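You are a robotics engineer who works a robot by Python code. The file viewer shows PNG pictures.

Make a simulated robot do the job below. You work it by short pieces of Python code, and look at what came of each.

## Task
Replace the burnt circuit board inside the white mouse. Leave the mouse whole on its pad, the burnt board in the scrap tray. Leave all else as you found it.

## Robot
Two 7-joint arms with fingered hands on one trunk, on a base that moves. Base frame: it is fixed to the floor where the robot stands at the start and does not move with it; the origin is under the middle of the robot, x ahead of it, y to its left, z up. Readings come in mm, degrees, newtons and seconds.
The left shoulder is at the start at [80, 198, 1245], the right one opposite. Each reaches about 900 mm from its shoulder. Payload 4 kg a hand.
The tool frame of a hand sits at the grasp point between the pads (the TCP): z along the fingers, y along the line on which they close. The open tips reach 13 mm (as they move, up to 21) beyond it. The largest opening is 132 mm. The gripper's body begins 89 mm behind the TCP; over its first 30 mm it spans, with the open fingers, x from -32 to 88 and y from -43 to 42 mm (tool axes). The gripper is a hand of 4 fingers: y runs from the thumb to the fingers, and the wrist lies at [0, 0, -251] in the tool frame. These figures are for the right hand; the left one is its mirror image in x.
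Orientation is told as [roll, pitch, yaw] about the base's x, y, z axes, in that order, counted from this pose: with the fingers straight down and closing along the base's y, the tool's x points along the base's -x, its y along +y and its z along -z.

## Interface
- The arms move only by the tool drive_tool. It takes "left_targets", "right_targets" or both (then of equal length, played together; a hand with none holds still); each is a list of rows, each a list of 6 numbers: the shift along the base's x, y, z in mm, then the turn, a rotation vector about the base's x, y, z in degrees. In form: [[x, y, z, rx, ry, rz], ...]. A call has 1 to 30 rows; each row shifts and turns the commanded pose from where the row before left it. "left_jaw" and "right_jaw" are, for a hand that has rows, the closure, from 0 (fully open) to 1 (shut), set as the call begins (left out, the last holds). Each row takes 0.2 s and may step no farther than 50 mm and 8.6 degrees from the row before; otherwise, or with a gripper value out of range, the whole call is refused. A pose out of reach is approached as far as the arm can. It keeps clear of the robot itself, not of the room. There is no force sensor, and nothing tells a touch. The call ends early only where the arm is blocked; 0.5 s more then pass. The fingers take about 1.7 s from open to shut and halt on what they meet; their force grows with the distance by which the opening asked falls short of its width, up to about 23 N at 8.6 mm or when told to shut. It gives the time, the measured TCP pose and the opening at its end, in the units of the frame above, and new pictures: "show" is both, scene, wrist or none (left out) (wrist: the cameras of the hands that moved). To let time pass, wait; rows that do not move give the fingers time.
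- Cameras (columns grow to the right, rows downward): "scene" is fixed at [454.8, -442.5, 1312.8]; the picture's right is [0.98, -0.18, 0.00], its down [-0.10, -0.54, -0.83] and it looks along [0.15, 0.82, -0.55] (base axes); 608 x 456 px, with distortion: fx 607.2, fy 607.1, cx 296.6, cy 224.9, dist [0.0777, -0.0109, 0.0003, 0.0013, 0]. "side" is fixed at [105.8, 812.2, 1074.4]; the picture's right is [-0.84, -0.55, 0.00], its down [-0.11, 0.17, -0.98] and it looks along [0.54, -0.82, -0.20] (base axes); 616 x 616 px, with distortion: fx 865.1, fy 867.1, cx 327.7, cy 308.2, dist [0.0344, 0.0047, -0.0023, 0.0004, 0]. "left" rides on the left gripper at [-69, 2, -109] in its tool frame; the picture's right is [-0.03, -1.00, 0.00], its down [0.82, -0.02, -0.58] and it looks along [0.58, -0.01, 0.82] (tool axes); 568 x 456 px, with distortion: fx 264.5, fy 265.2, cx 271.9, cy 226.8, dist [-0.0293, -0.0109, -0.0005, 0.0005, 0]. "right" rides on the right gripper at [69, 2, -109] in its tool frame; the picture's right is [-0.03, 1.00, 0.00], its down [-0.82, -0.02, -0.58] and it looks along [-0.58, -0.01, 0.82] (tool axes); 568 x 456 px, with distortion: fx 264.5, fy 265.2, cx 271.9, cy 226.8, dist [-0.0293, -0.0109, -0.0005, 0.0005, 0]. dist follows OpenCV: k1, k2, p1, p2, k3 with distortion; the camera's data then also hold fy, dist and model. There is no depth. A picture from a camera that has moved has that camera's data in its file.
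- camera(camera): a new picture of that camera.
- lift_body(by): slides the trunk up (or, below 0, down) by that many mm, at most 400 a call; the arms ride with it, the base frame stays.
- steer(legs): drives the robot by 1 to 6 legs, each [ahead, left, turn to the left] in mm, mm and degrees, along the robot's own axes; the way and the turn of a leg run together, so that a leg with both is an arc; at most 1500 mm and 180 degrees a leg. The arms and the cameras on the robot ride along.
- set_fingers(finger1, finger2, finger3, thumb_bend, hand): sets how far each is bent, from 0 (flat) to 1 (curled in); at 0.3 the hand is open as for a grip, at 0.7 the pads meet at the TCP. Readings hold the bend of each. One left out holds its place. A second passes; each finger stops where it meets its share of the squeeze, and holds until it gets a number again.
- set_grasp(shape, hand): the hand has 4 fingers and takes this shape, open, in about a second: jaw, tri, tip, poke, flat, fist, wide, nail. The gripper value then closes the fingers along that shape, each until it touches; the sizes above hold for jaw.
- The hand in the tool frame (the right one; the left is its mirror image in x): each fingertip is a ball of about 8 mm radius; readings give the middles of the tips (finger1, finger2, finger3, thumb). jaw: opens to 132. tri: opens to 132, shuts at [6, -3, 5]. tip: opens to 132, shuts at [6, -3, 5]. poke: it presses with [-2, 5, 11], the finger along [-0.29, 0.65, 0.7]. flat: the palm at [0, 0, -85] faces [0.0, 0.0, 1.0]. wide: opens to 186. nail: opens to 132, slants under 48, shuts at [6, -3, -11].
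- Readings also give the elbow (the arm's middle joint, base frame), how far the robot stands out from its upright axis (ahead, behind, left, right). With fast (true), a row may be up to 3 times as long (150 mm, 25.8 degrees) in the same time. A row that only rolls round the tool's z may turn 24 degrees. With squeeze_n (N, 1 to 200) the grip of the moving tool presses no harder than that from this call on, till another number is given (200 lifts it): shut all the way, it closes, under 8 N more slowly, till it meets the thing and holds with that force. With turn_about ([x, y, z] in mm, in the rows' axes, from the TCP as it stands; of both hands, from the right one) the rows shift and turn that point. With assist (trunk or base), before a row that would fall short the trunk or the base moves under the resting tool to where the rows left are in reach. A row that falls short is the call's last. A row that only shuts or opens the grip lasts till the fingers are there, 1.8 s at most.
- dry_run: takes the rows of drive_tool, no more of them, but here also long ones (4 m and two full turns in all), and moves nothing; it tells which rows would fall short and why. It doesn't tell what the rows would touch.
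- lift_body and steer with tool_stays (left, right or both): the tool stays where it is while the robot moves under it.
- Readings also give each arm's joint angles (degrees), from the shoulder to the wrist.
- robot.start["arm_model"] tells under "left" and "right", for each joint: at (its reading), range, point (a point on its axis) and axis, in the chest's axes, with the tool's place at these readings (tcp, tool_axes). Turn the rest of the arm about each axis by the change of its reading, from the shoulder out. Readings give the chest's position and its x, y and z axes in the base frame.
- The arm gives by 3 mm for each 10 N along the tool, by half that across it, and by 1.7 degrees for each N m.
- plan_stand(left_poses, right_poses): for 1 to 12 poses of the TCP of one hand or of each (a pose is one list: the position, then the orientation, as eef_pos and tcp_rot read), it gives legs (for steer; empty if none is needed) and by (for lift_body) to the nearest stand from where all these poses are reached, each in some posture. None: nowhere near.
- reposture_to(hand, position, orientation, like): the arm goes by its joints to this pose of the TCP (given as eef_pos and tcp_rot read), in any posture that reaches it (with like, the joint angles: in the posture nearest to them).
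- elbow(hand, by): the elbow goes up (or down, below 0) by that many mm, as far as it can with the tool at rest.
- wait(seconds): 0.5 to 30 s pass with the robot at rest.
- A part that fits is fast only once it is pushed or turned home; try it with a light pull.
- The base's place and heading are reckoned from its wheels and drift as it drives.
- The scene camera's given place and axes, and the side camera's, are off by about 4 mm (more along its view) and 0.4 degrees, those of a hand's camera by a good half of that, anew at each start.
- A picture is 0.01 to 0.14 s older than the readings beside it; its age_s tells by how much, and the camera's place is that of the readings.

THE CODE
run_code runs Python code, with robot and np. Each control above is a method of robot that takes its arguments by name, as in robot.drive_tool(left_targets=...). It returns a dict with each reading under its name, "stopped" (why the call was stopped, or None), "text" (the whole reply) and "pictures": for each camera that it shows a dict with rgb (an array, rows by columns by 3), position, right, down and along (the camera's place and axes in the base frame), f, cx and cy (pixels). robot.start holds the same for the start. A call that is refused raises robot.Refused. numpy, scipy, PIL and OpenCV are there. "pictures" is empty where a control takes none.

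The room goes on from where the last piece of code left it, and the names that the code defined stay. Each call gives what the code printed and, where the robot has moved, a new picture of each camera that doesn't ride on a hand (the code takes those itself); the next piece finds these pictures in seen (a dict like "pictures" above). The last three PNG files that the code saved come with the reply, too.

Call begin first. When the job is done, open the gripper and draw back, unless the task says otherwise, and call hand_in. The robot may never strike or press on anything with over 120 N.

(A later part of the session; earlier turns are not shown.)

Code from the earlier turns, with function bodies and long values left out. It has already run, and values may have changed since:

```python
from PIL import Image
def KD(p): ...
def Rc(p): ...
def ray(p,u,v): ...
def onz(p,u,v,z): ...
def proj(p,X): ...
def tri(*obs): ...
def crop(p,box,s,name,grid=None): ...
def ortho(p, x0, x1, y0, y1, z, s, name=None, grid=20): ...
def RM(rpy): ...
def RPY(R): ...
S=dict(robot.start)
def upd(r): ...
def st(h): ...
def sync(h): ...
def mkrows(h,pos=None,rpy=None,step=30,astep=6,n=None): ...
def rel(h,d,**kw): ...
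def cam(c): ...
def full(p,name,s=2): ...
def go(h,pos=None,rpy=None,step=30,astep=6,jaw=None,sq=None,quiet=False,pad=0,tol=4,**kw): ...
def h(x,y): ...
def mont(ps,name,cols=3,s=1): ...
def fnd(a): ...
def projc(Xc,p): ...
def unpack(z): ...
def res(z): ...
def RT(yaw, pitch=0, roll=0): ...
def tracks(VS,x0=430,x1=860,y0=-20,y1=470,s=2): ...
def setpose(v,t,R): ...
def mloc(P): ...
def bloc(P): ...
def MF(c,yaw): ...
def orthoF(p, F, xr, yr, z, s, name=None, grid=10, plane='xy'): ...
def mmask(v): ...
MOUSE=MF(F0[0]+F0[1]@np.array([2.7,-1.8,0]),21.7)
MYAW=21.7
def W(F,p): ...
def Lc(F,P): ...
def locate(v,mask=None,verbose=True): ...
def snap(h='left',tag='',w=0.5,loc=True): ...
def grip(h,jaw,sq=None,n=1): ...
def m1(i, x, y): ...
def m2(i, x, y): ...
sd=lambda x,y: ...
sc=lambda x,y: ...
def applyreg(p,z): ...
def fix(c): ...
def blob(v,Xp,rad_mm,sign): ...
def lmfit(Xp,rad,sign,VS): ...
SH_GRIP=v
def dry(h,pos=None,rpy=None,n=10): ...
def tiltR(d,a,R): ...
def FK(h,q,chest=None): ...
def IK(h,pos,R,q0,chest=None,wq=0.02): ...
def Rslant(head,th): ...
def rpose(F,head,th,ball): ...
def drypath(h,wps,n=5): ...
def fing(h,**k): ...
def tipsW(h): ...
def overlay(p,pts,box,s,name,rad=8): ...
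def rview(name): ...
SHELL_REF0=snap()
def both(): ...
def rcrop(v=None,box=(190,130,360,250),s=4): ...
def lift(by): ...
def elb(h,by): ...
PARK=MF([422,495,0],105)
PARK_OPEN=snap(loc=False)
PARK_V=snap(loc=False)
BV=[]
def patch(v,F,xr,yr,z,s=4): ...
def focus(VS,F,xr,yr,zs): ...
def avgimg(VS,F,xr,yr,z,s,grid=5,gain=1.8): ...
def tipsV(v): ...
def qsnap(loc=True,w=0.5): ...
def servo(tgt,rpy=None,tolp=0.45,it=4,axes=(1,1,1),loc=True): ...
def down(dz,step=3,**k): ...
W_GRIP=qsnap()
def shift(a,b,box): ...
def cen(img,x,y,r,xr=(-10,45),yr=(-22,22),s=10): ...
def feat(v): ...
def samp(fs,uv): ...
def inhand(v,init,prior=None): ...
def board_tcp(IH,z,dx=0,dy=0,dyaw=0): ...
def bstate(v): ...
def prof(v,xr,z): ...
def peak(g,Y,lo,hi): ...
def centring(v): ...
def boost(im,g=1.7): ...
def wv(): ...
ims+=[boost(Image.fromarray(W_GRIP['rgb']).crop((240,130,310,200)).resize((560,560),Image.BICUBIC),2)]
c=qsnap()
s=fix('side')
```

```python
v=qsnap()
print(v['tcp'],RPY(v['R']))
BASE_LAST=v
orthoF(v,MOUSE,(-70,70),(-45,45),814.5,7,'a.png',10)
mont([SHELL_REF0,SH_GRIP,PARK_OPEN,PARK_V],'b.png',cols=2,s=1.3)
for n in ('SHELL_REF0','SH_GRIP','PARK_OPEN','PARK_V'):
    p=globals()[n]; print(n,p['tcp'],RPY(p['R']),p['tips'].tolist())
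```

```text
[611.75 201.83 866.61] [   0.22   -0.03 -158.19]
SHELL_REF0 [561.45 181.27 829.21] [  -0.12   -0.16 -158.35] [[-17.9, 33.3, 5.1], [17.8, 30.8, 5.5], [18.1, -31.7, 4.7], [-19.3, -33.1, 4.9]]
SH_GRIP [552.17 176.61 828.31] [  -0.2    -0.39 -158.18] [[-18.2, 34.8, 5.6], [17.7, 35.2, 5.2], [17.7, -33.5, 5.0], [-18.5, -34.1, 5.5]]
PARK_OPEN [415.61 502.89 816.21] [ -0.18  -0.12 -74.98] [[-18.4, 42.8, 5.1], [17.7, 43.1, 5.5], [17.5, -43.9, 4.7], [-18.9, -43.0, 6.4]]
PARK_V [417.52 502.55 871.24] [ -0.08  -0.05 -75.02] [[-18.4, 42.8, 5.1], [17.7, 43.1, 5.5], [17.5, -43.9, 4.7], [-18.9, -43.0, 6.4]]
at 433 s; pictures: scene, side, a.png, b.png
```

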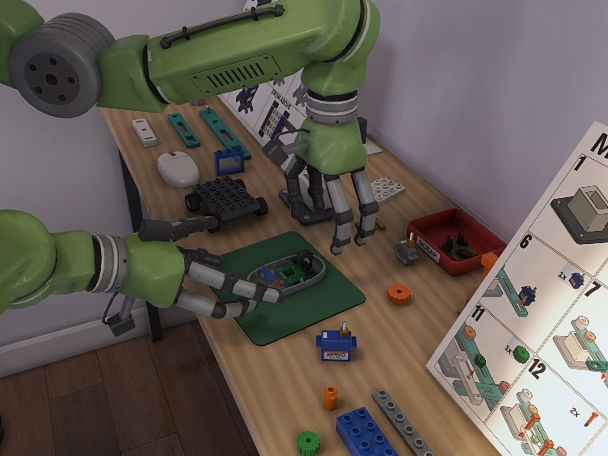

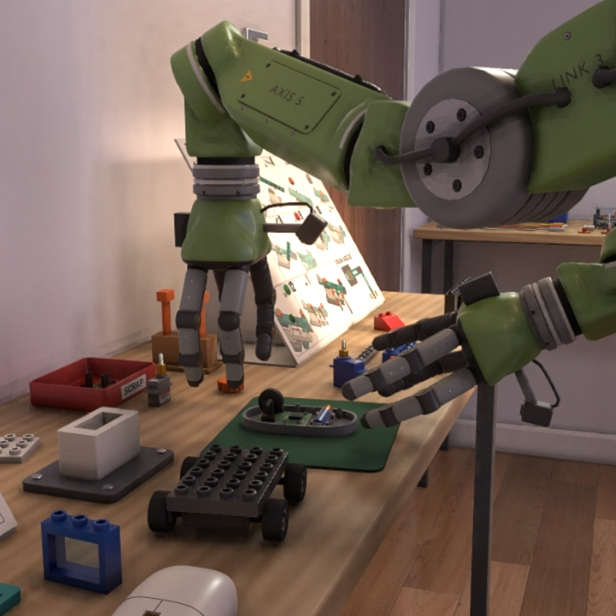

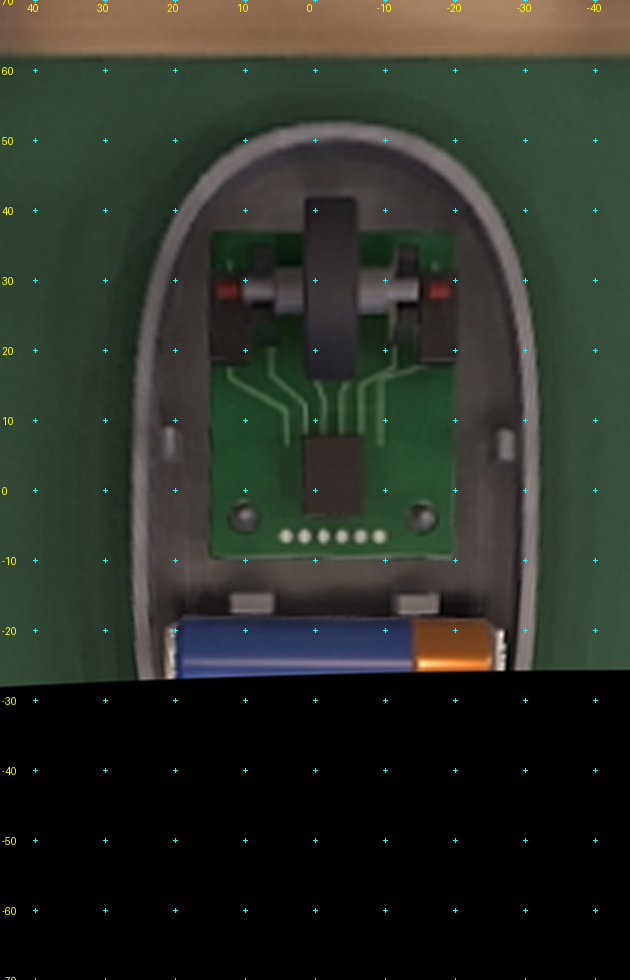

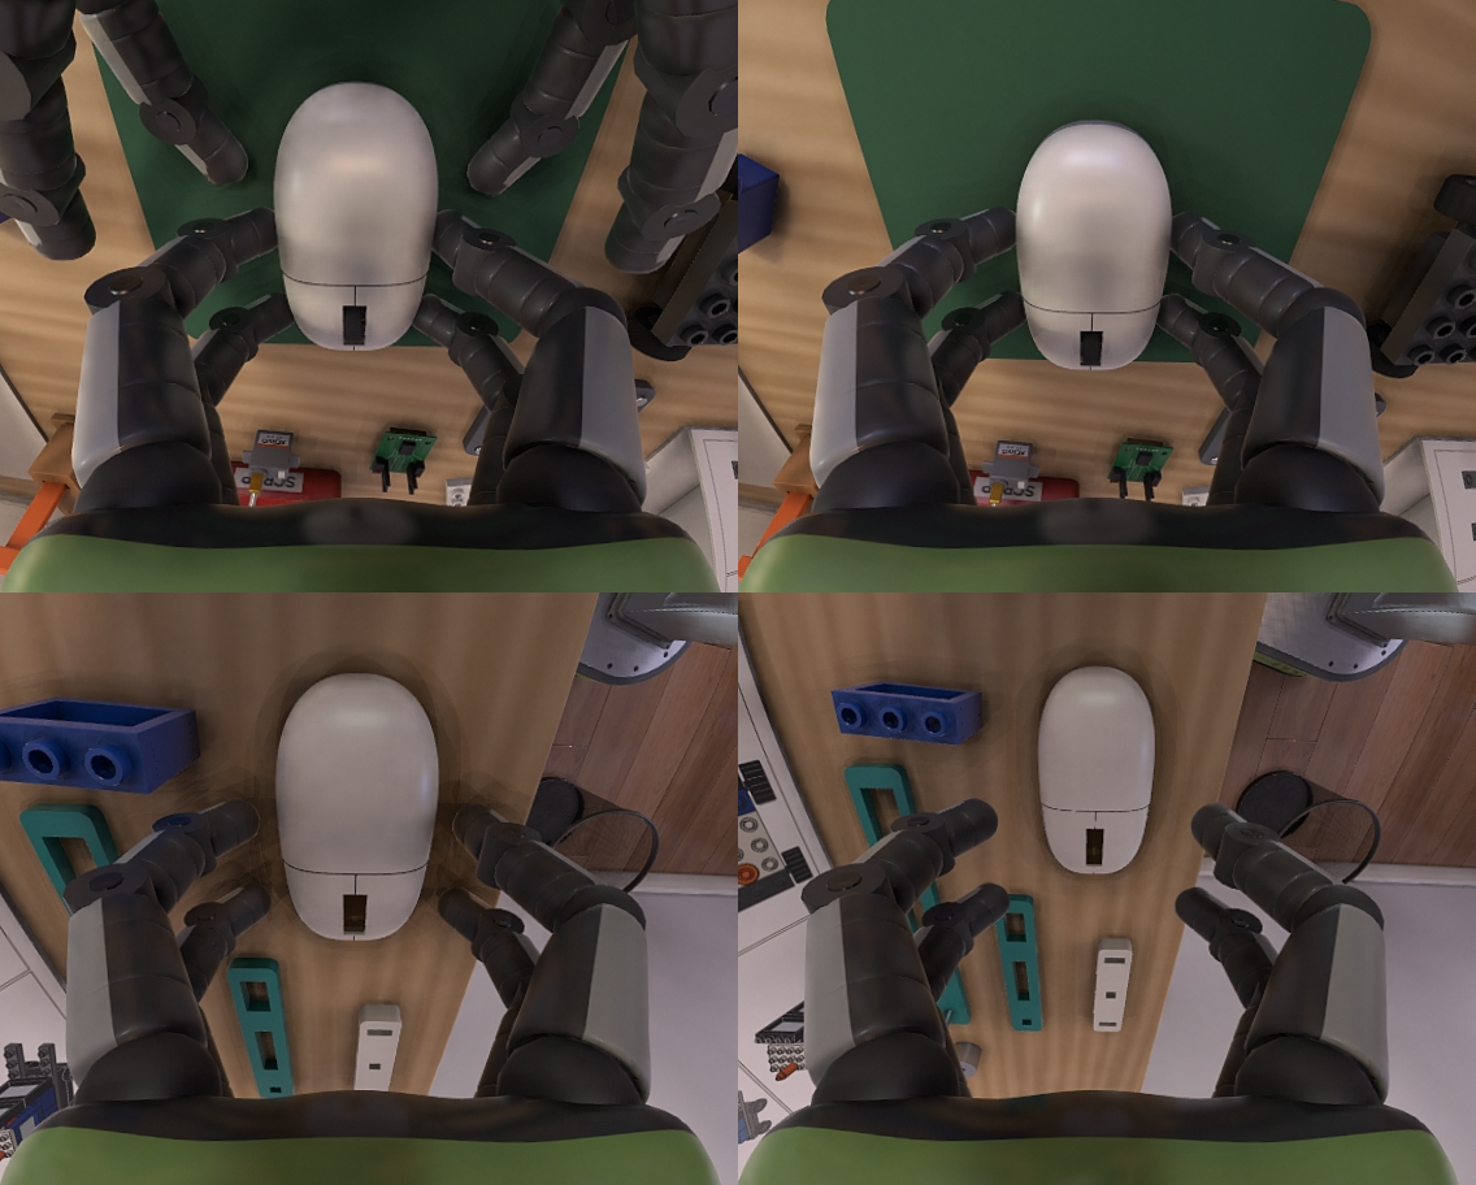

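```python
RL=[0,0,MYAW-180]
go('left',W(MOUSE,[6,-4,868]),RL,step=20,quiet=True)
B868=qsnap(); print(Lc(MOUSE,B868['tcp']),RPY(B868['R']))
go('left',W(MOUSE,[6,-4,832]),RL,step=10,quiet=True)
B832=qsnap(); print(Lc(MOUSE,B832['tcp']),RPY(B832['R']))
a=orthoF(B868,MOUSE,(-65,65),(-42,38),814.5,7,None,10); b=orthoF(B832,MOUSE,(-65,65),(-42,38),814.5,7,None,10)
mont([a,b],'a.png',cols=2)
full(B832,'b.png',2)
```

```text
[  7.89  -2.65 867.41] [   0.21    0.04 -158.18]
[  7.75  -3.4  831.61] [   0.18   -0.05 -158.18]
at 436 s; pictures: scene, side, a.png, b.png
```

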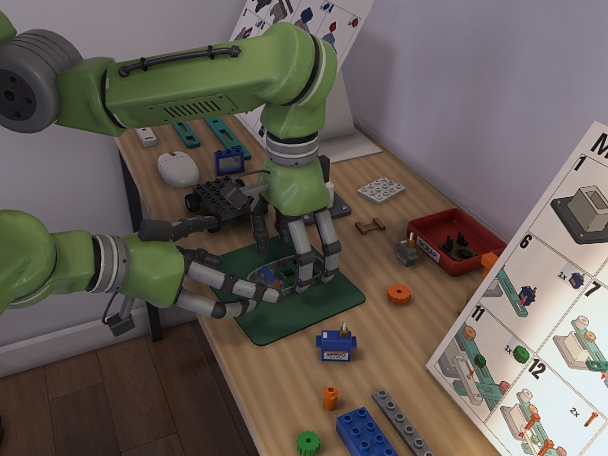

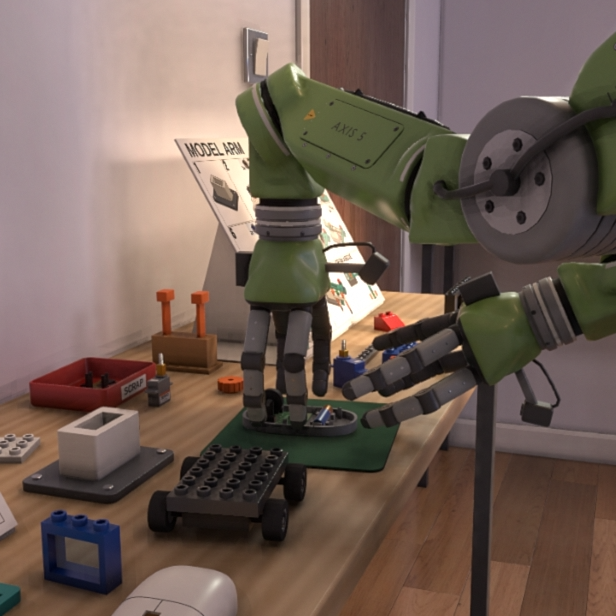

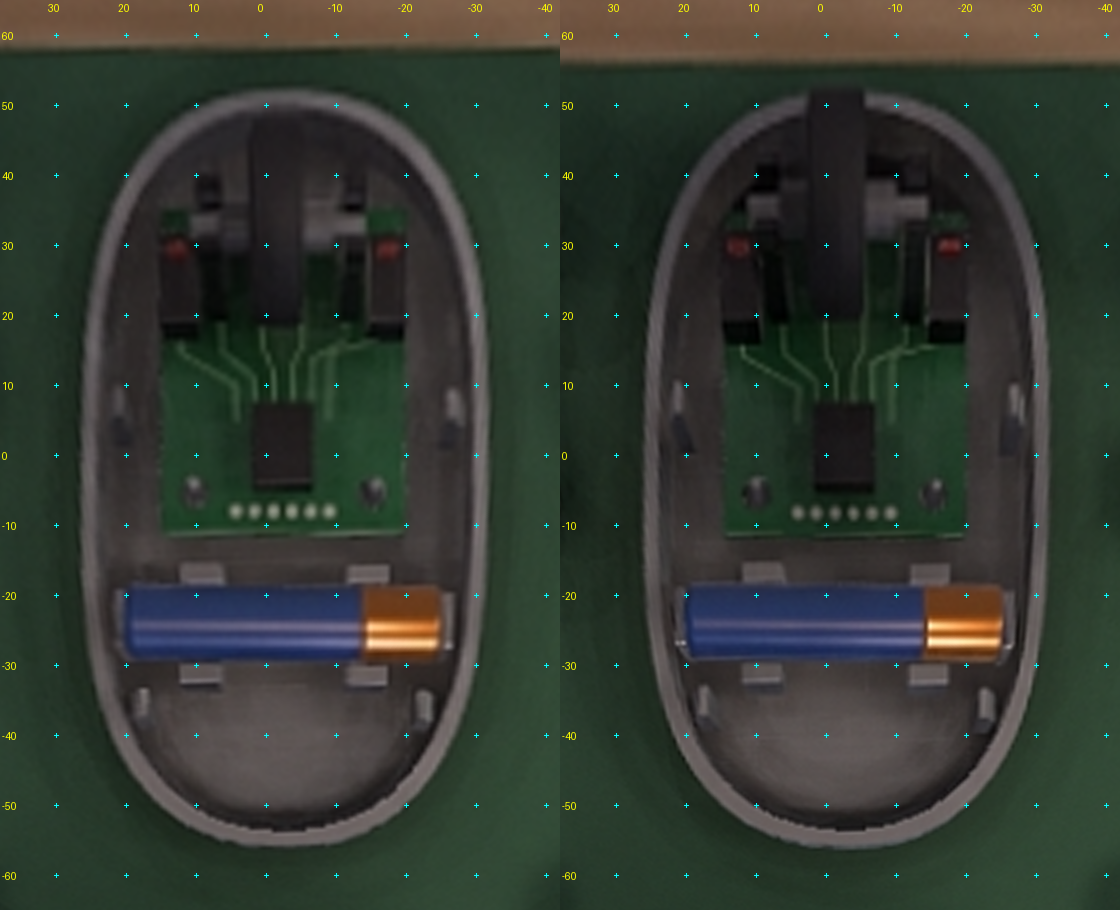

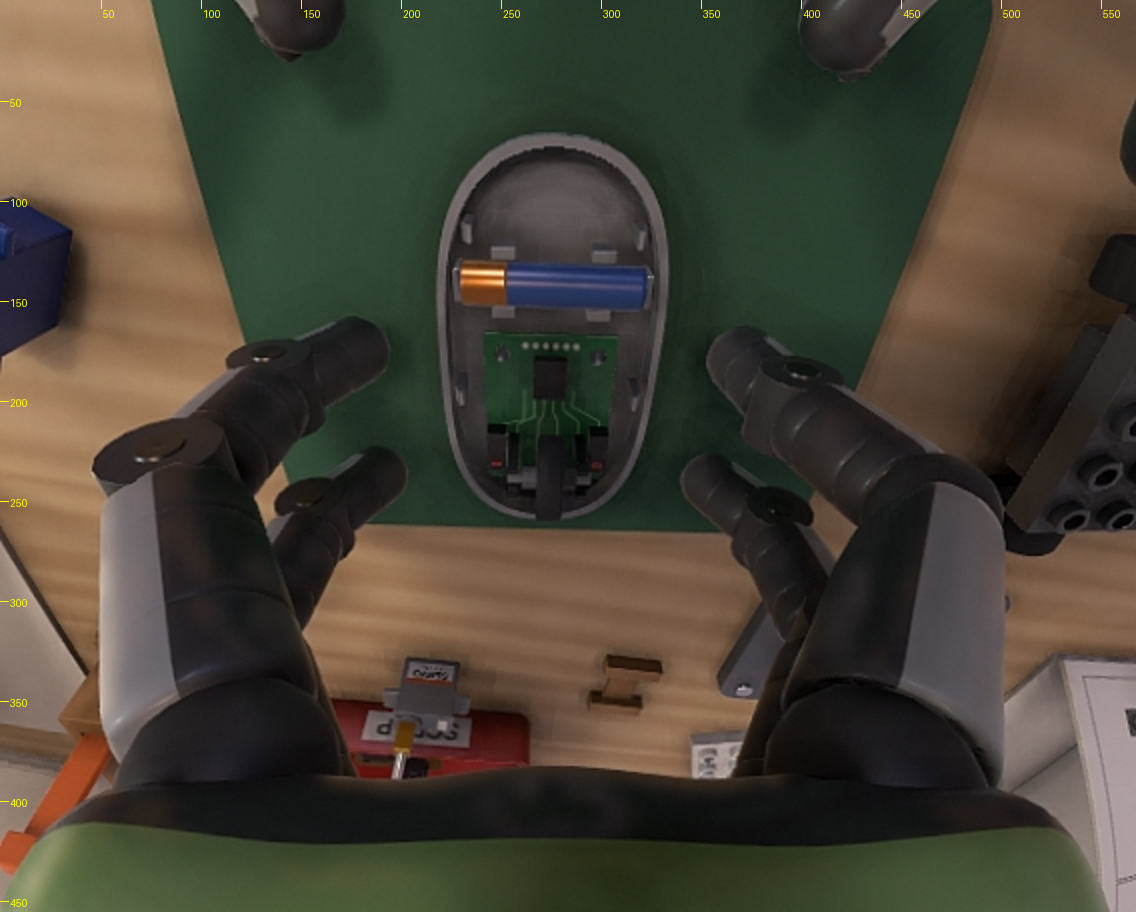

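```python
go('left',W(MOUSE,[6,-4,872]),RL,step=12,quiet=True)
go('left',W(MOUSE,[45,10,880]),RL,step=20,quiet=True)
lift(100)
print(S['left_joint angles'],S['left_elbow'],S['right_joint angles'])
drypath('left',[([590,330,960],[0,0,-140]),([530,410,915],[0,0,-105]),([465,470,885],[0,0,-85]),(W(PARK,[9,2,872]),[0,0,-75])])
```

```text
left pos [592.8 206.7 980.3] rot [   0.1    0.  -158.2] w 76.2 cmd [591.28 203.22 980.  ] [   0.     0.  -158.3] t 440.4
right pos [486.8 147.1 949.5] rot [  0.6 -65.   21.2] w 77.0 cmd [486.3 147.1 949.8] [  0.6 -64.9  21.3] t 440.4
[119.8, 120.6, 1391.1]
[-16.1, -17.5, 72.9, 53.8, 54.3, -140.3, 2.1] [301.4, 287.8, 1166.1] [-61.3, -48.5, 30.2, 105.1, 110.1, 50.9, 143.5]
every row is in reach
at 440 s; pictures: scene, side
```

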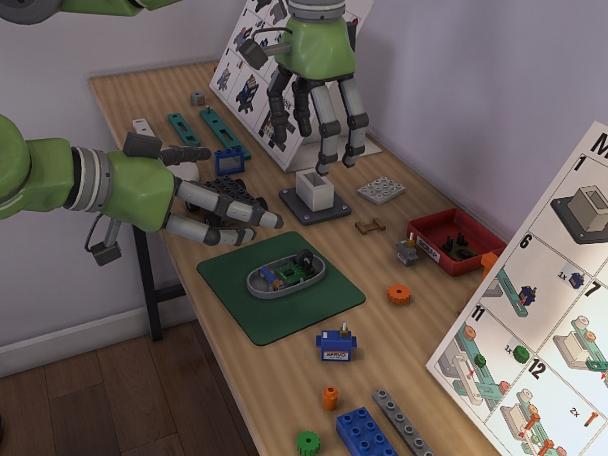

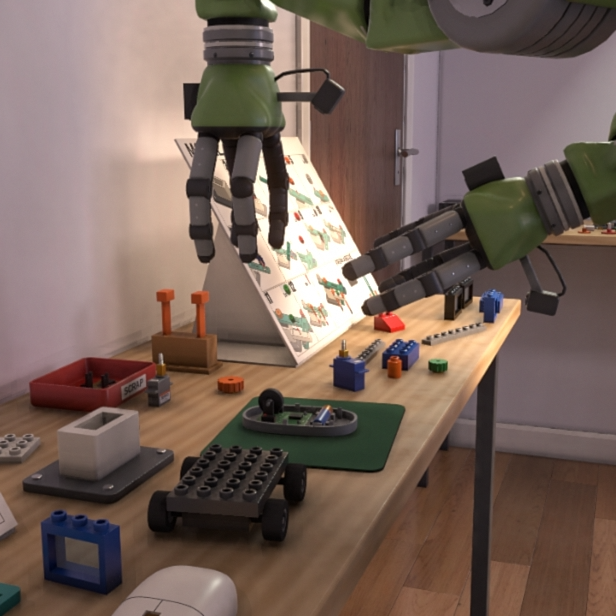

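```python
SIDE_OPEN=fix('side'); SCENE_OPEN=fix('scene')
def jj(): print('  j',S['left_joint angles'],'elb',S['left_elbow'],'chest',S['chest position'])
go('left',[590,330,960],[0,0,-140],step=25); jj()
go('left',[530,410,915],[0,0,-105],step=20); jj()
if S['left_joint angles'][1]<-22: elb('left',-40)
jj()
```

```text
left pos [589.4 333.6 961.6] rot [   0.    -0.2 -140.1] w 76.2 cmd [590. 330. 960.] [   0.    0. -140.] t 442.1
  j [2.0, -22.5, 72.8, 56.9, 51.8, -136.9, -0.4] elb [285.4, 321.6, 1156.4] chest [120.4, 122.2, 1390.7]
left pos [530.6 411.3 915.9] rot [   0.1    0.1 -105.1] w 76.2 cmd [530. 410. 915.] [   0.    0. -105.] t 443.7
  j [15.5, -34.1, 72.3, 64.0, 45.6, -127.8, 15.1] elb [235.2, 328.8, 1138.5] chest [119.5, 122.5, 1387.9]
elbow [15.4, -27.5, 60.3, 76.7, 54.7, -141.0, 24.2] [243.3, 333.7, 1099.5]
  j [15.4, -27.5, 60.3, 76.7, 54.7, -141.0, 24.2] elb [243.3, 333.7, 1099.5] chest [120.4, 121.8, 1369.3]
at 445 s; pictures: scene, side
```

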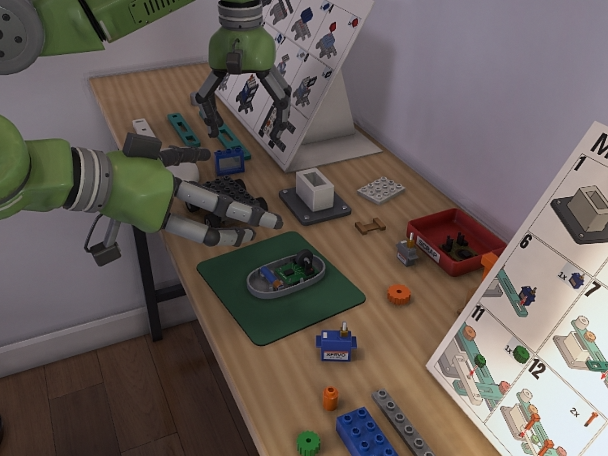

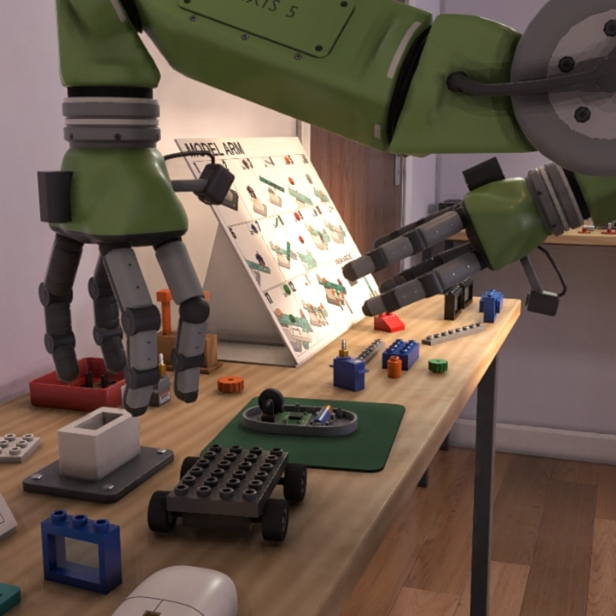

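```python
go('left',[465,470,885],[0,0,-85],step=14); jj()
if S['left_joint angles'][1]<-28: elb('left',-30); jj()
go('left',W(PARK,[9,2,872]),[0,0,-75],step=10,jaw=0.46); jj()
v=qsnap(loc=False); print(v['tcp'],RPY(v['R']))
mont([PARK_V,v],'a.png',cols=2,s=1.3)
print(shift(PARK_V,v,(220,45,335,225)))
```

```text
left pos [463.4 472.  886. ] rot [  0.2  -0.3 -85.1] w 76.2 cmd [465. 470. 885.] [  0.   0. -85.] t 446.7
  j [30.2, -34.5, 56.5, 82.5, 48.5, -131.7, 23.0] elb [199.1, 320.3, 1094.4] chest [117.5, 122.2, 1375.6]
elbow [30.1, -32.3, 53.0, 86.2, 51.4, -135.9, 26.0] [202.0, 318.6, 1083.3]
  j [30.1, -32.3, 53.0, 86.2, 51.4, -135.9, 26.0] elb [202.0, 318.6, 1083.3] chest [118.7, 120.1, 1369.7]
left pos [416.5 504.5 872.5] rot [ -0.2  -0.2 -74.8] w 70.8 cmd [417.74 503.18 872.  ] [  0.   0. -75.] t 449.1
  j [40.5, -35.3, 50.7, 88.5, 47.9, -131.1, 22.3] elb [184.5, 309.1, 1087.4] chest [119.2, 121.4, 1375.3]
[416.49 504.33 873.41] [ -0.13  -0.15 -74.89]
(array([ 0.25, -2.75]), 0.98)
at 450 s; pictures: scene, side, a.png
```

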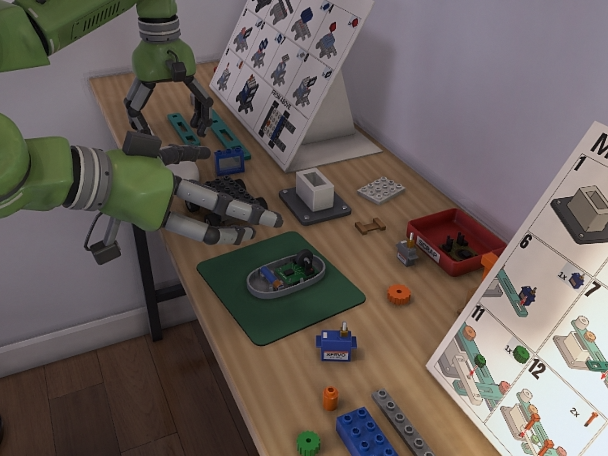

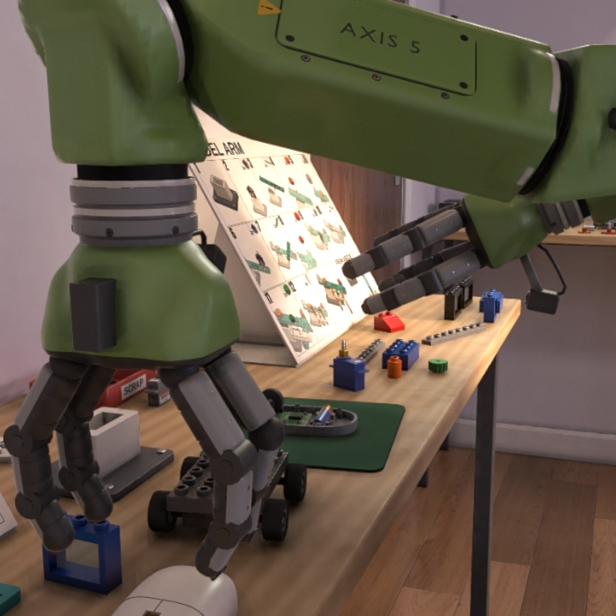

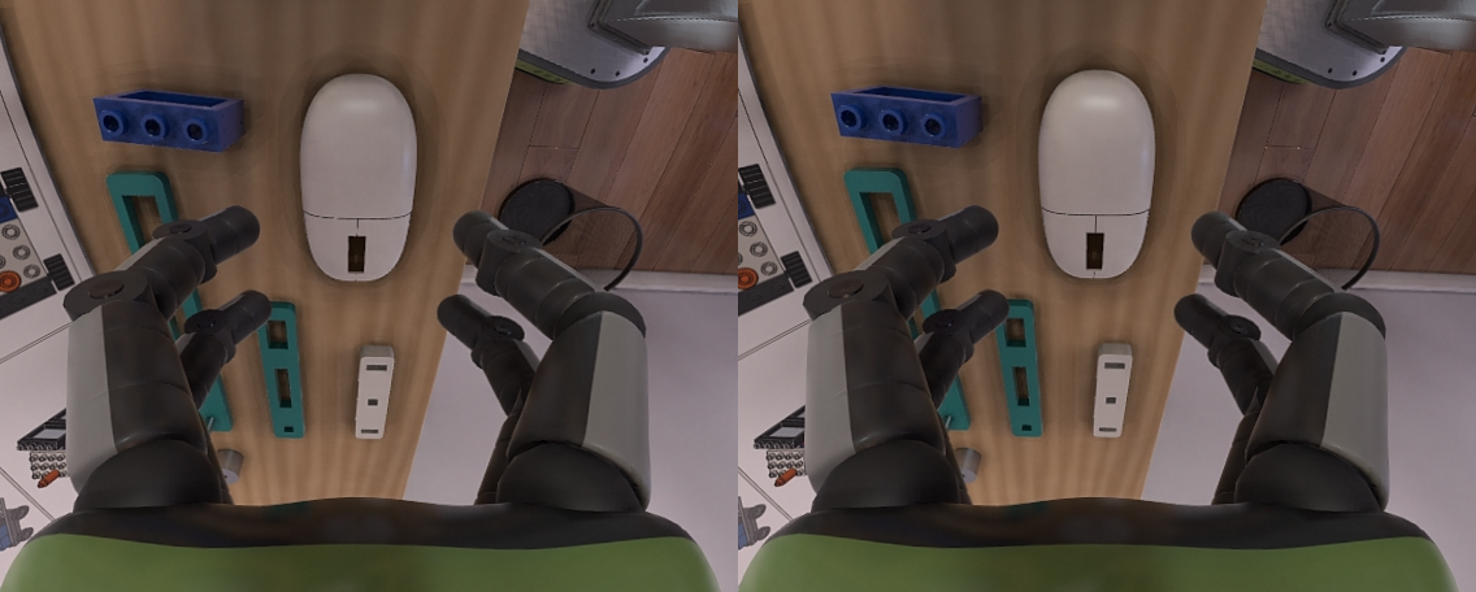

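```python
elb('left',-30); jj()
go('left',W(PARK,[8.3,2,845]),[0,0,-75],step=9); jj()
if S['left_joint angles'][1]<-35.5: elb('left',-30); jj()
go('left',W(PARK,[8.3,2,824]),[0,0,-75],step=7); jj()
v=qsnap(loc=False); print(v['tcp'],RPY(v['R']))
mont([PARK_OPEN,v],'a.png',cols=2,s=1.3)
```

```text
elbow [40.4, -35.1, 50.5, 89.5, 48.8, -132.7, 23.4] [183.7, 306.4, 1082.7]
  j [40.4, -35.1, 50.5, 89.5, 48.8, -132.7, 23.4] elb [183.7, 306.4, 1082.7] chest [118.1, 122.6, 1371.4]
left pos [417.4 504.2 843.8] rot [ -0.2  -0.1 -74.9] w 70.8 cmd [417.92 502.5  845.  ] [  0.   0. -75.] t 452.2
  j [40.2, -33.0, 45.7, 87.1, 43.5, -124.3, 18.3] elb [183.6, 304.9, 1081.9] chest [119.2, 121.2, 1377.3]
left pos [417.3 502.5 825. ] rot [ -0.2  -0.1 -74.9] w 70.8 cmd [417.92 502.5  824.  ] [  0.   0. -75.] t 453.3
  j [40.0, -31.4, 42.3, 84.7, 39.8, -117.9, 14.8] elb [183.2, 303.0, 1082.2] chest [118.6, 122.9, 1384.4]
[417.85 502.19 825.  ] [ -0.15  -0.12 -74.95]
at 454 s; pictures: scene, side, a.png
```

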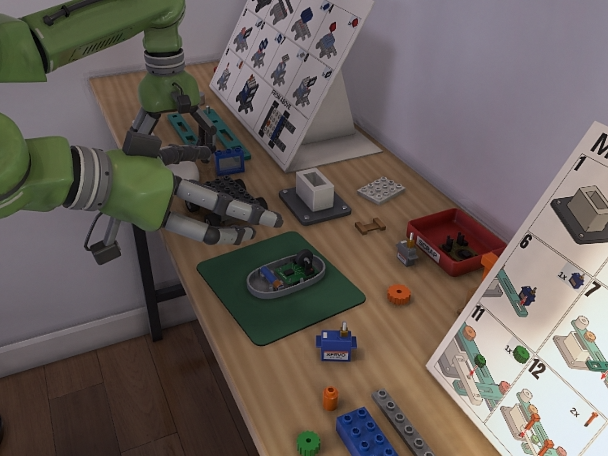

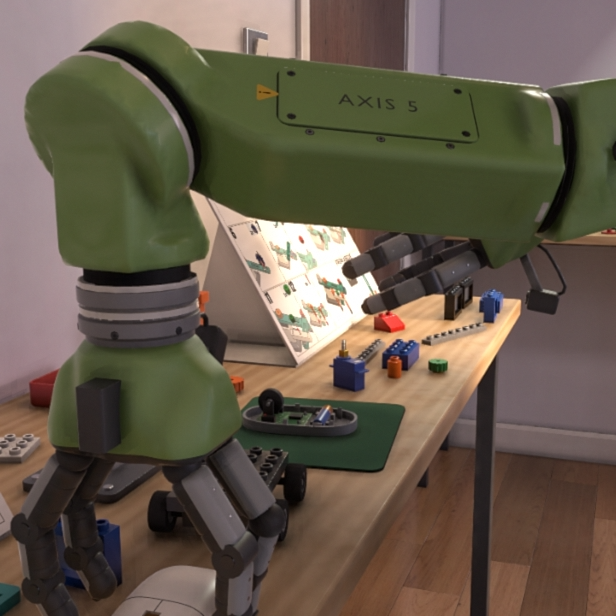

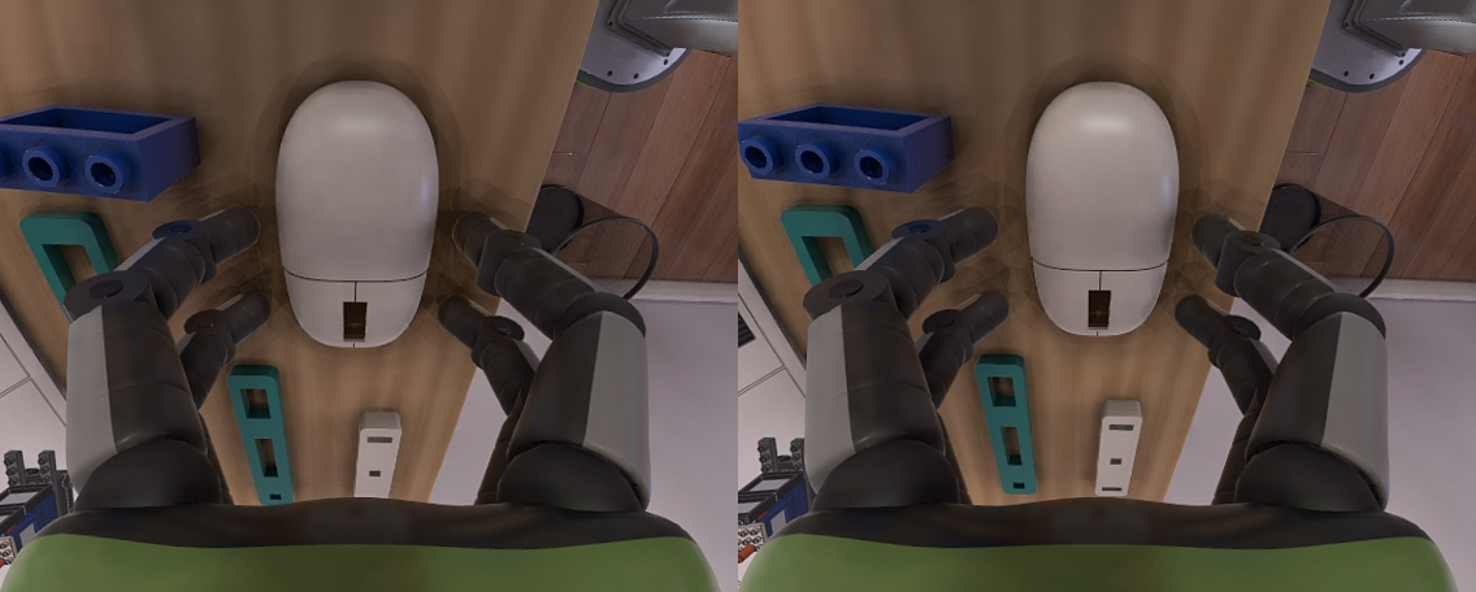

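```python
rel('left',[-2.0,0.6,-7.5],step=3)
v=servo([415.6,502.9,816.3],None,it=3,loc=False)
print(v['tcp'],RPY(v['R']))
print(shift(PARK_OPEN,v,(205,50,345,275)), shift(PARK_OPEN,v,(240,205,305,270)), shift(PARK_OPEN,v,(225,52,325,110)))
mont([PARK_OPEN,v],'a.png',cols=2,s=1.3)
```

```text
left pos [415.9 504.4 818. ] rot [ -0.2  -0.1 -74.9] w 70.8 cmd [415.92 503.1  816.5 ] [  0.   0. -75.] t 454.6
servo it 3 err [ 0.4  -0.83  0.53] [0. 0. 0.] cmd-act [ 0.76 -1.43  0.42]
[415.2  503.73 815.77] [ -0.24  -0.1  -74.94]
(array([ 1. , -1.5]), 0.99) (array([ 1. , -1.5]), 0.99) (array([ 1.25, -1.75]), 1.0)
at 458 s; pictures: scene, side, a.png
```

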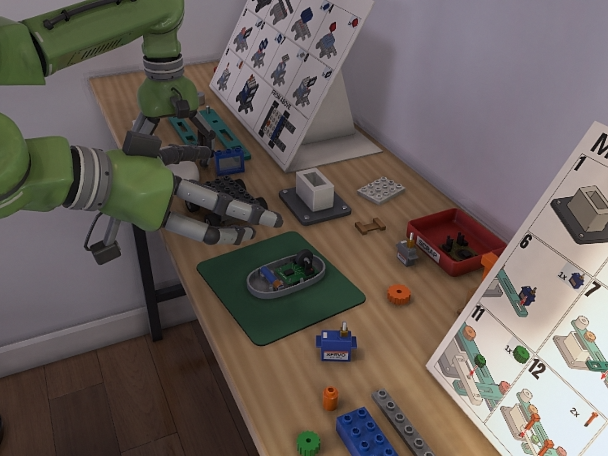

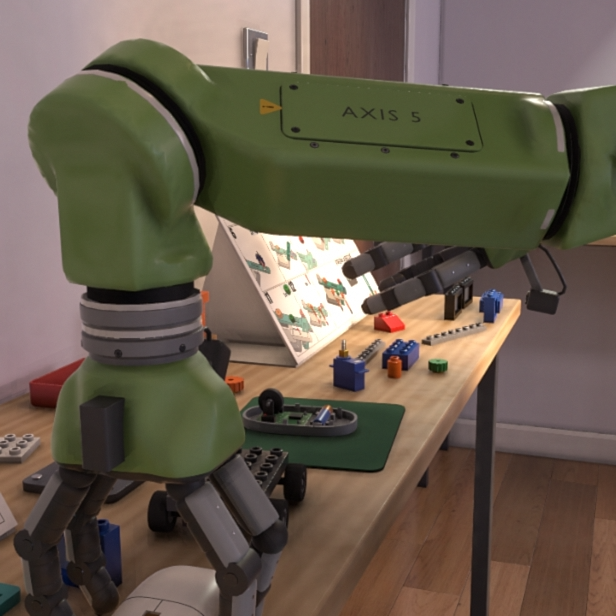

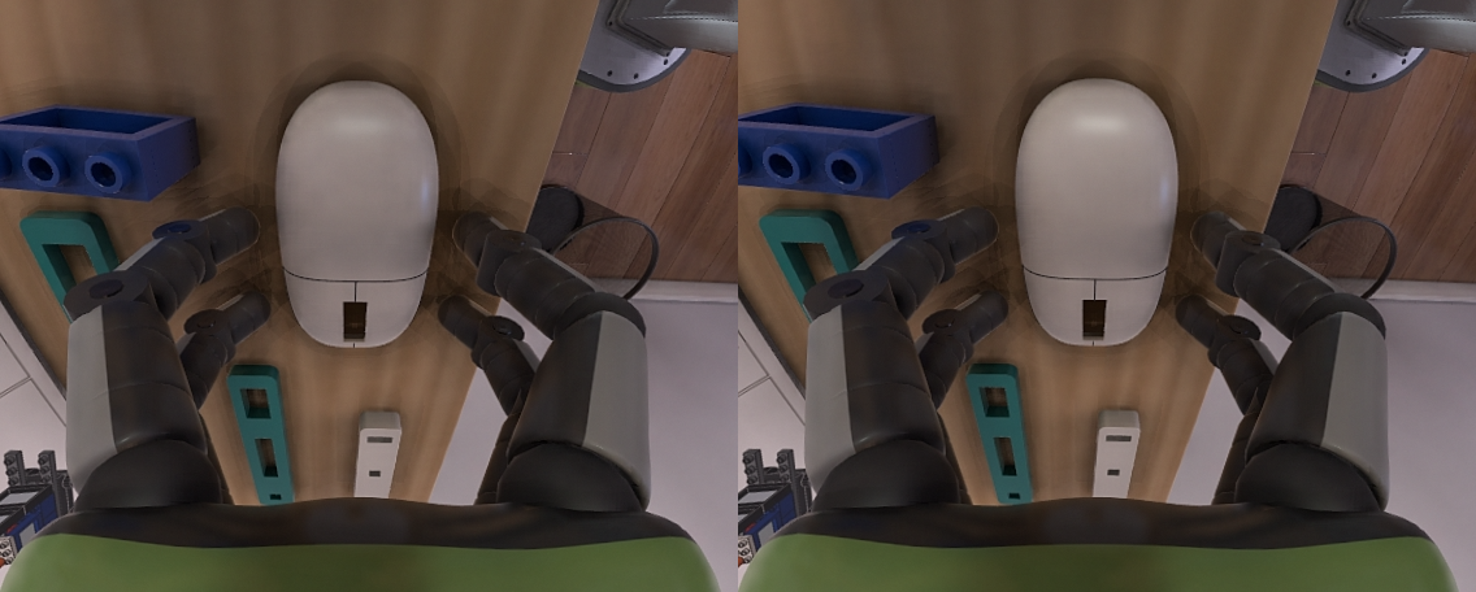

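```python
grip('left',1.0,6,n=5)
G0=qsnap(loc=False)
grip('left',1.0,16,n=3)
G1=qsnap(loc=False)
rel('left',[0,0,12],step=3)
G2=qsnap(loc=False); print(S['left_gripper_width'],S['left_fingertips'])
for g in (G0,G1,G2):
    print(g['tcp'],RPY(g['R']),shift(SHELL_REF0,g,(240,205,305,270)), shift(G0,g,(240,205,305,270)),shift(G0,g,(225,52,325,110)))
mont([SHELL_REF0,G2],'a.png',cols=2,s=1.3)
```

```text
w 50.1 tips [[-17.8, 35.1, 5.5], [17.9, 31.8, 5.8], [18.0, -31.8, 4.8], [-18.5, -33.4, 4.5]] bend [0.54, 0.55, 0.56, 0.55]
w 49.4 tips [[-17.2, 33.6, 4.9], [18.5, 31.5, 5.4], [17.5, -30.9, 5.0], [-18.5, -33.4, 4.5]] bend [0.54, 0.56, 0.56, 0.55]
left pos [416.  503.7 828.5] rot [ -0.2  -0.1 -74.9] w 49.4 cmd [415.96 502.3  828.2 ] [  0.   0. -75.] t 462.9
49.4 [[-17.2, 33.6, 4.9], [18.5, 31.5, 5.4], [17.5, -30.9, 5.0], [-18.5, -33.4, 4.5]]
[415.09 503.66 815.87] [ -0.25  -0.11 -74.94] (array([-0.75, -4.75]), 0.9) (array([0., 0.]), 1.0) (array([0., 0.]), 1.0)
[415.09 503.71 815.96] [ -0.25  -0.11 -74.94] (array([-0.75, -5.25]), 0.9) (array([ 0.  , -0.25]), 0.99) (array([ 0. , -0.5]), 1.0)
[415.25 503.3  828.13] [ -0.22  -0.14 -74.89] (array([-0.75, -5.5 ]), 0.88) (array([ 0.  , -0.75]), 0.97) (array([-0.25, -1.  ]), 0.99)
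at 463 s; pictures: scene, side, a.png
```

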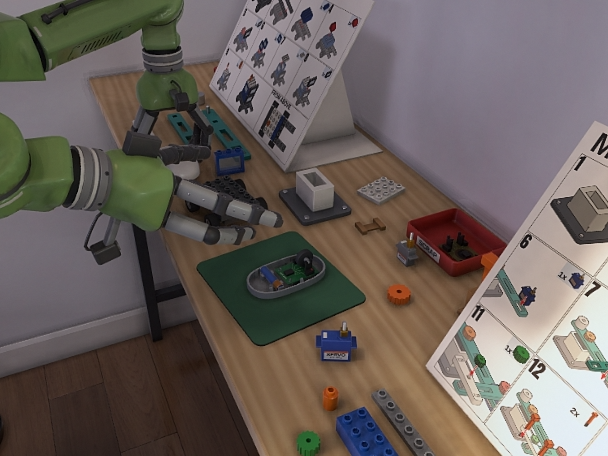

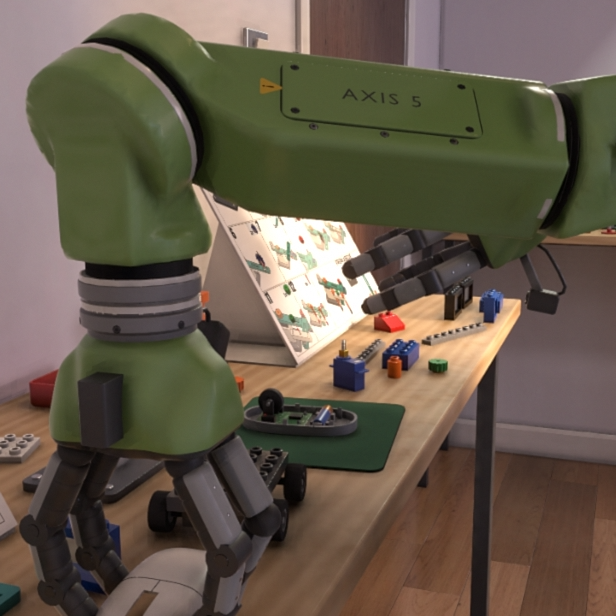

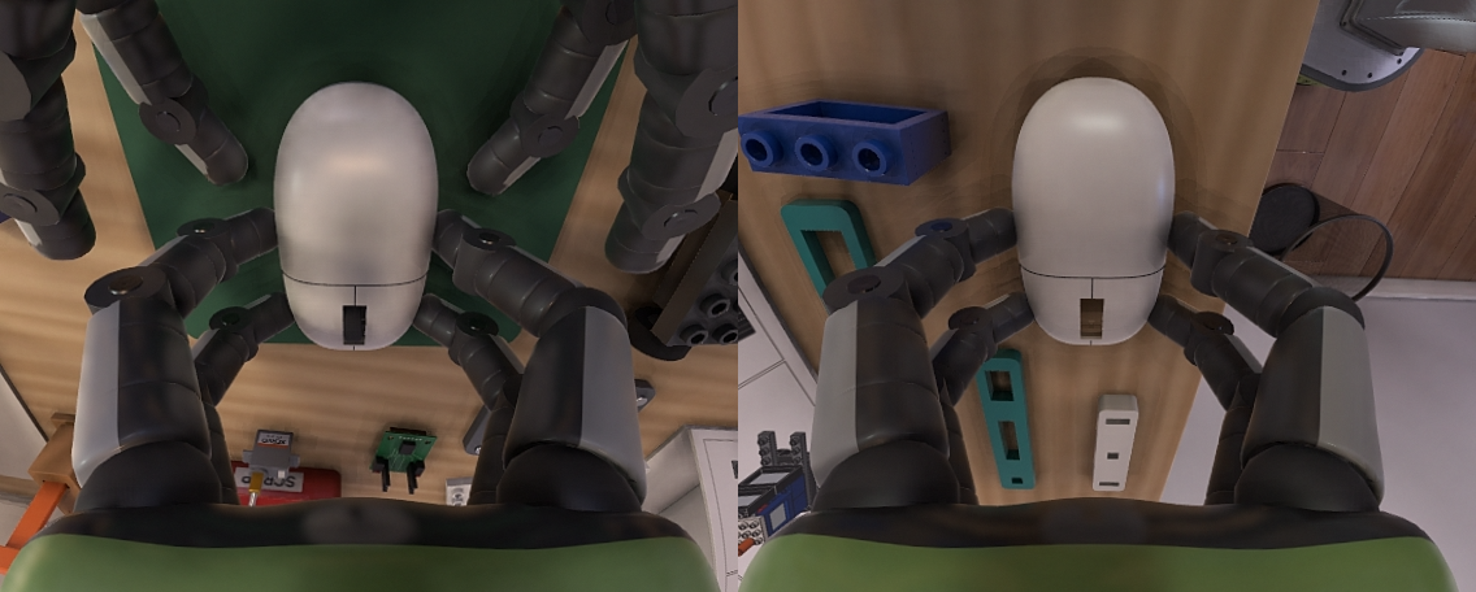

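```python
rel('left',[0,0,25],step=7); jj()
if S['left_joint angles'][1]<-33: elb('left',-30); jj()
go('left',W(PARK,[8,2,878]),[0,0,-75],step=7); jj()
if S['left_joint angles'][1]<-33: elb('left',-30); jj()
go('left',[465,470,888],[0,0,-85],step=10); jj()
if S['left_joint angles'][1]<-33: elb('left',-30); jj()
go('left',[530,410,915],[0,0,-105],step=14); jj()
v=qsnap(loc=False); print(shift(G2,v,(240,205,305,270)),shift(G2,v,(225,52,325,110)),S['left_gripper_width'])
```

```text
left pos [416.1 503.2 853.7] rot [ -0.1  -0.1 -74.9] w 48.9 cmd [415.96 502.3  853.2 ] [  0.   0. -75.] t 464.5
  j [40.3, -33.8, 46.5, 85.8, 42.3, -122.3, 16.9] elb [180.7, 306.9, 1093.6] chest [118.8, 121.5, 1390.6]
elbow [40.4, -29.6, 39.1, 94.0, 47.2, -130.3, 21.9] [184.3, 305.2, 1067.8]
  j [40.4, -29.6, 39.1, 94.0, 47.2, -130.3, 21.9] elb [184.3, 305.2, 1067.8] chest [119.0, 122.6, 1375.1]
left pos [418.5 504.5 876.8] rot [ -0.1  -0.1 -74.9] w 48.9 cmd [418.   502.21 878.  ] [  0.   0. -75.] t 466.7
  j [40.3, -31.1, 43.4, 93.5, 49.9, -134.2, 24.6] elb [185.9, 310.2, 1082.8] chest [118.9, 122.1, 1381.3]
left pos [466.7 471.1 887.6] rot [ -0.1  -0.1 -84.7] w 48.9 cmd [465. 470. 888.] [  0.   0. -85.] t 468.4
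  j [29.7, -28.6, 45.5, 89.1, 50.0, -134.4, 25.7] elb [200.4, 320.9, 1091.0] chest [118.9, 122.7, 1387.5]
left pos [528.5 409.2 915.1] rot [   0.2   -0.1 -104.9] w 49.1 cmd [530. 410. 915.] [   0.    0. -105.] t 471.0
  j [15.5, -23.2, 50.0, 82.4, 54.5, -140.5, 24.0] elb [238.5, 329.2, 1098.7] chest [119.0, 122.6, 1387.5]
(array([-0.25, -0.75]), 0.74) (array([-0.5, -1. ]), 0.95) 49.1
at 472 s; pictures: scene, side
```

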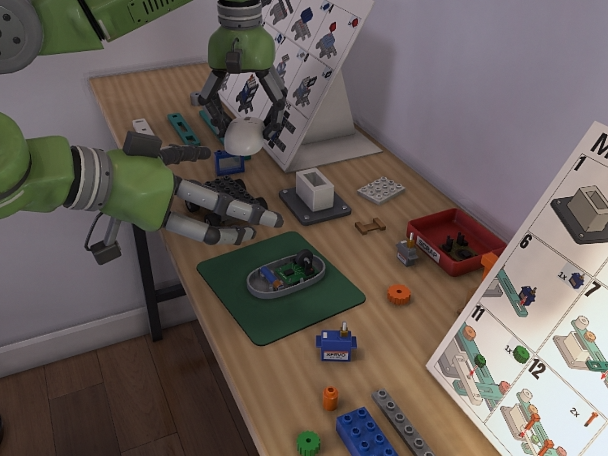

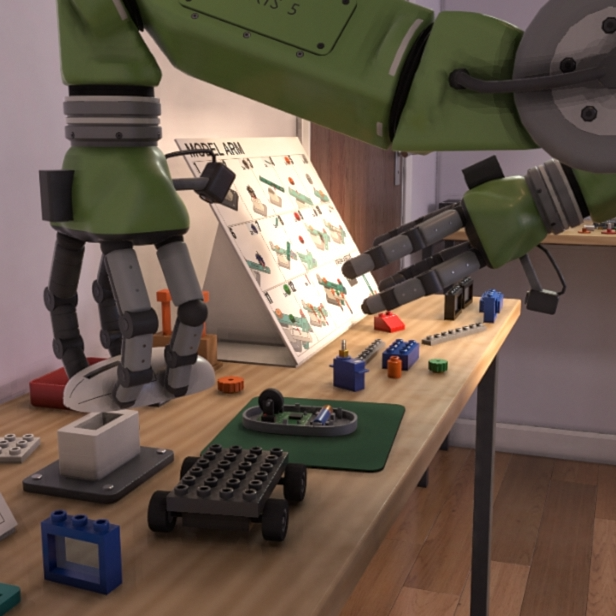

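```python
go('left',[590,330,965],[0,0,-140],step=18); jj()
go('left',W(MOUSE,[40,5,990]),RL,step=20); jj()
lift(-100); jj()
v=qsnap(); print(Lc(MOUSE,v['tcp']),RPY(v['R']),shift(G2,v,(240,205,305,270)),shift(G2,v,(225,52,325,110)),S['left_gripper_width'])
mont([G2,v],'a.png',cols=2,s=1.3)
```

```text
left pos [591.6 330.4 967.2] rot [  -0.2   -0.1 -140. ] w 49.1 cmd [590. 330. 965.] [   0.    0. -140.] t 473.6
  j [1.7, -14.4, 56.5, 71.3, 62.0, -150.2, 10.3] elb [295.3, 323.2, 1131.9] chest [120.2, 121.1, 1392.2]
left pos [589.2 198.  988.4] rot [   0.1   -0.4 -158.2] w 49.1 cmd [588.48 196.72 990.  ] [   0.     0.  -158.3] t 475.6
  j [-17.1, -13.6, 63.9, 62.6, 61.3, -149.0, 10.0] elb [304.2, 285.1, 1156.5] chest [119.4, 121.6, 1397.9]
left pos [588.6 196.4 889.6] rot [   0.2   -0.4 -158.1] w 48.6 cmd [588.48 196.72 890.  ] [   0.     0.  -158.3] t 477.4
right pos [486.  146.5 851.1] rot [  0.7 -65.   21.1] w 77.0 cmd [486.3 147.1 849.8] [  0.6 -64.9  21.3] t 477.4
[120.5, 121.9, 1300.0]
  j [-17.1, -13.2, 63.1, 63.1, 61.4, -149.0, 10.1] elb [306.2, 287.7, 1056.5] chest [120.5, 121.9, 1300.0]
[ 40.24   5.65 889.54] [   0.2    -0.39 -158.11] (array([ 0.  , -1.25]), 0.7) (array([-0.5 , -1.25]), 0.88) 48.6
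at 478 s; pictures: scene, side, a.png
```

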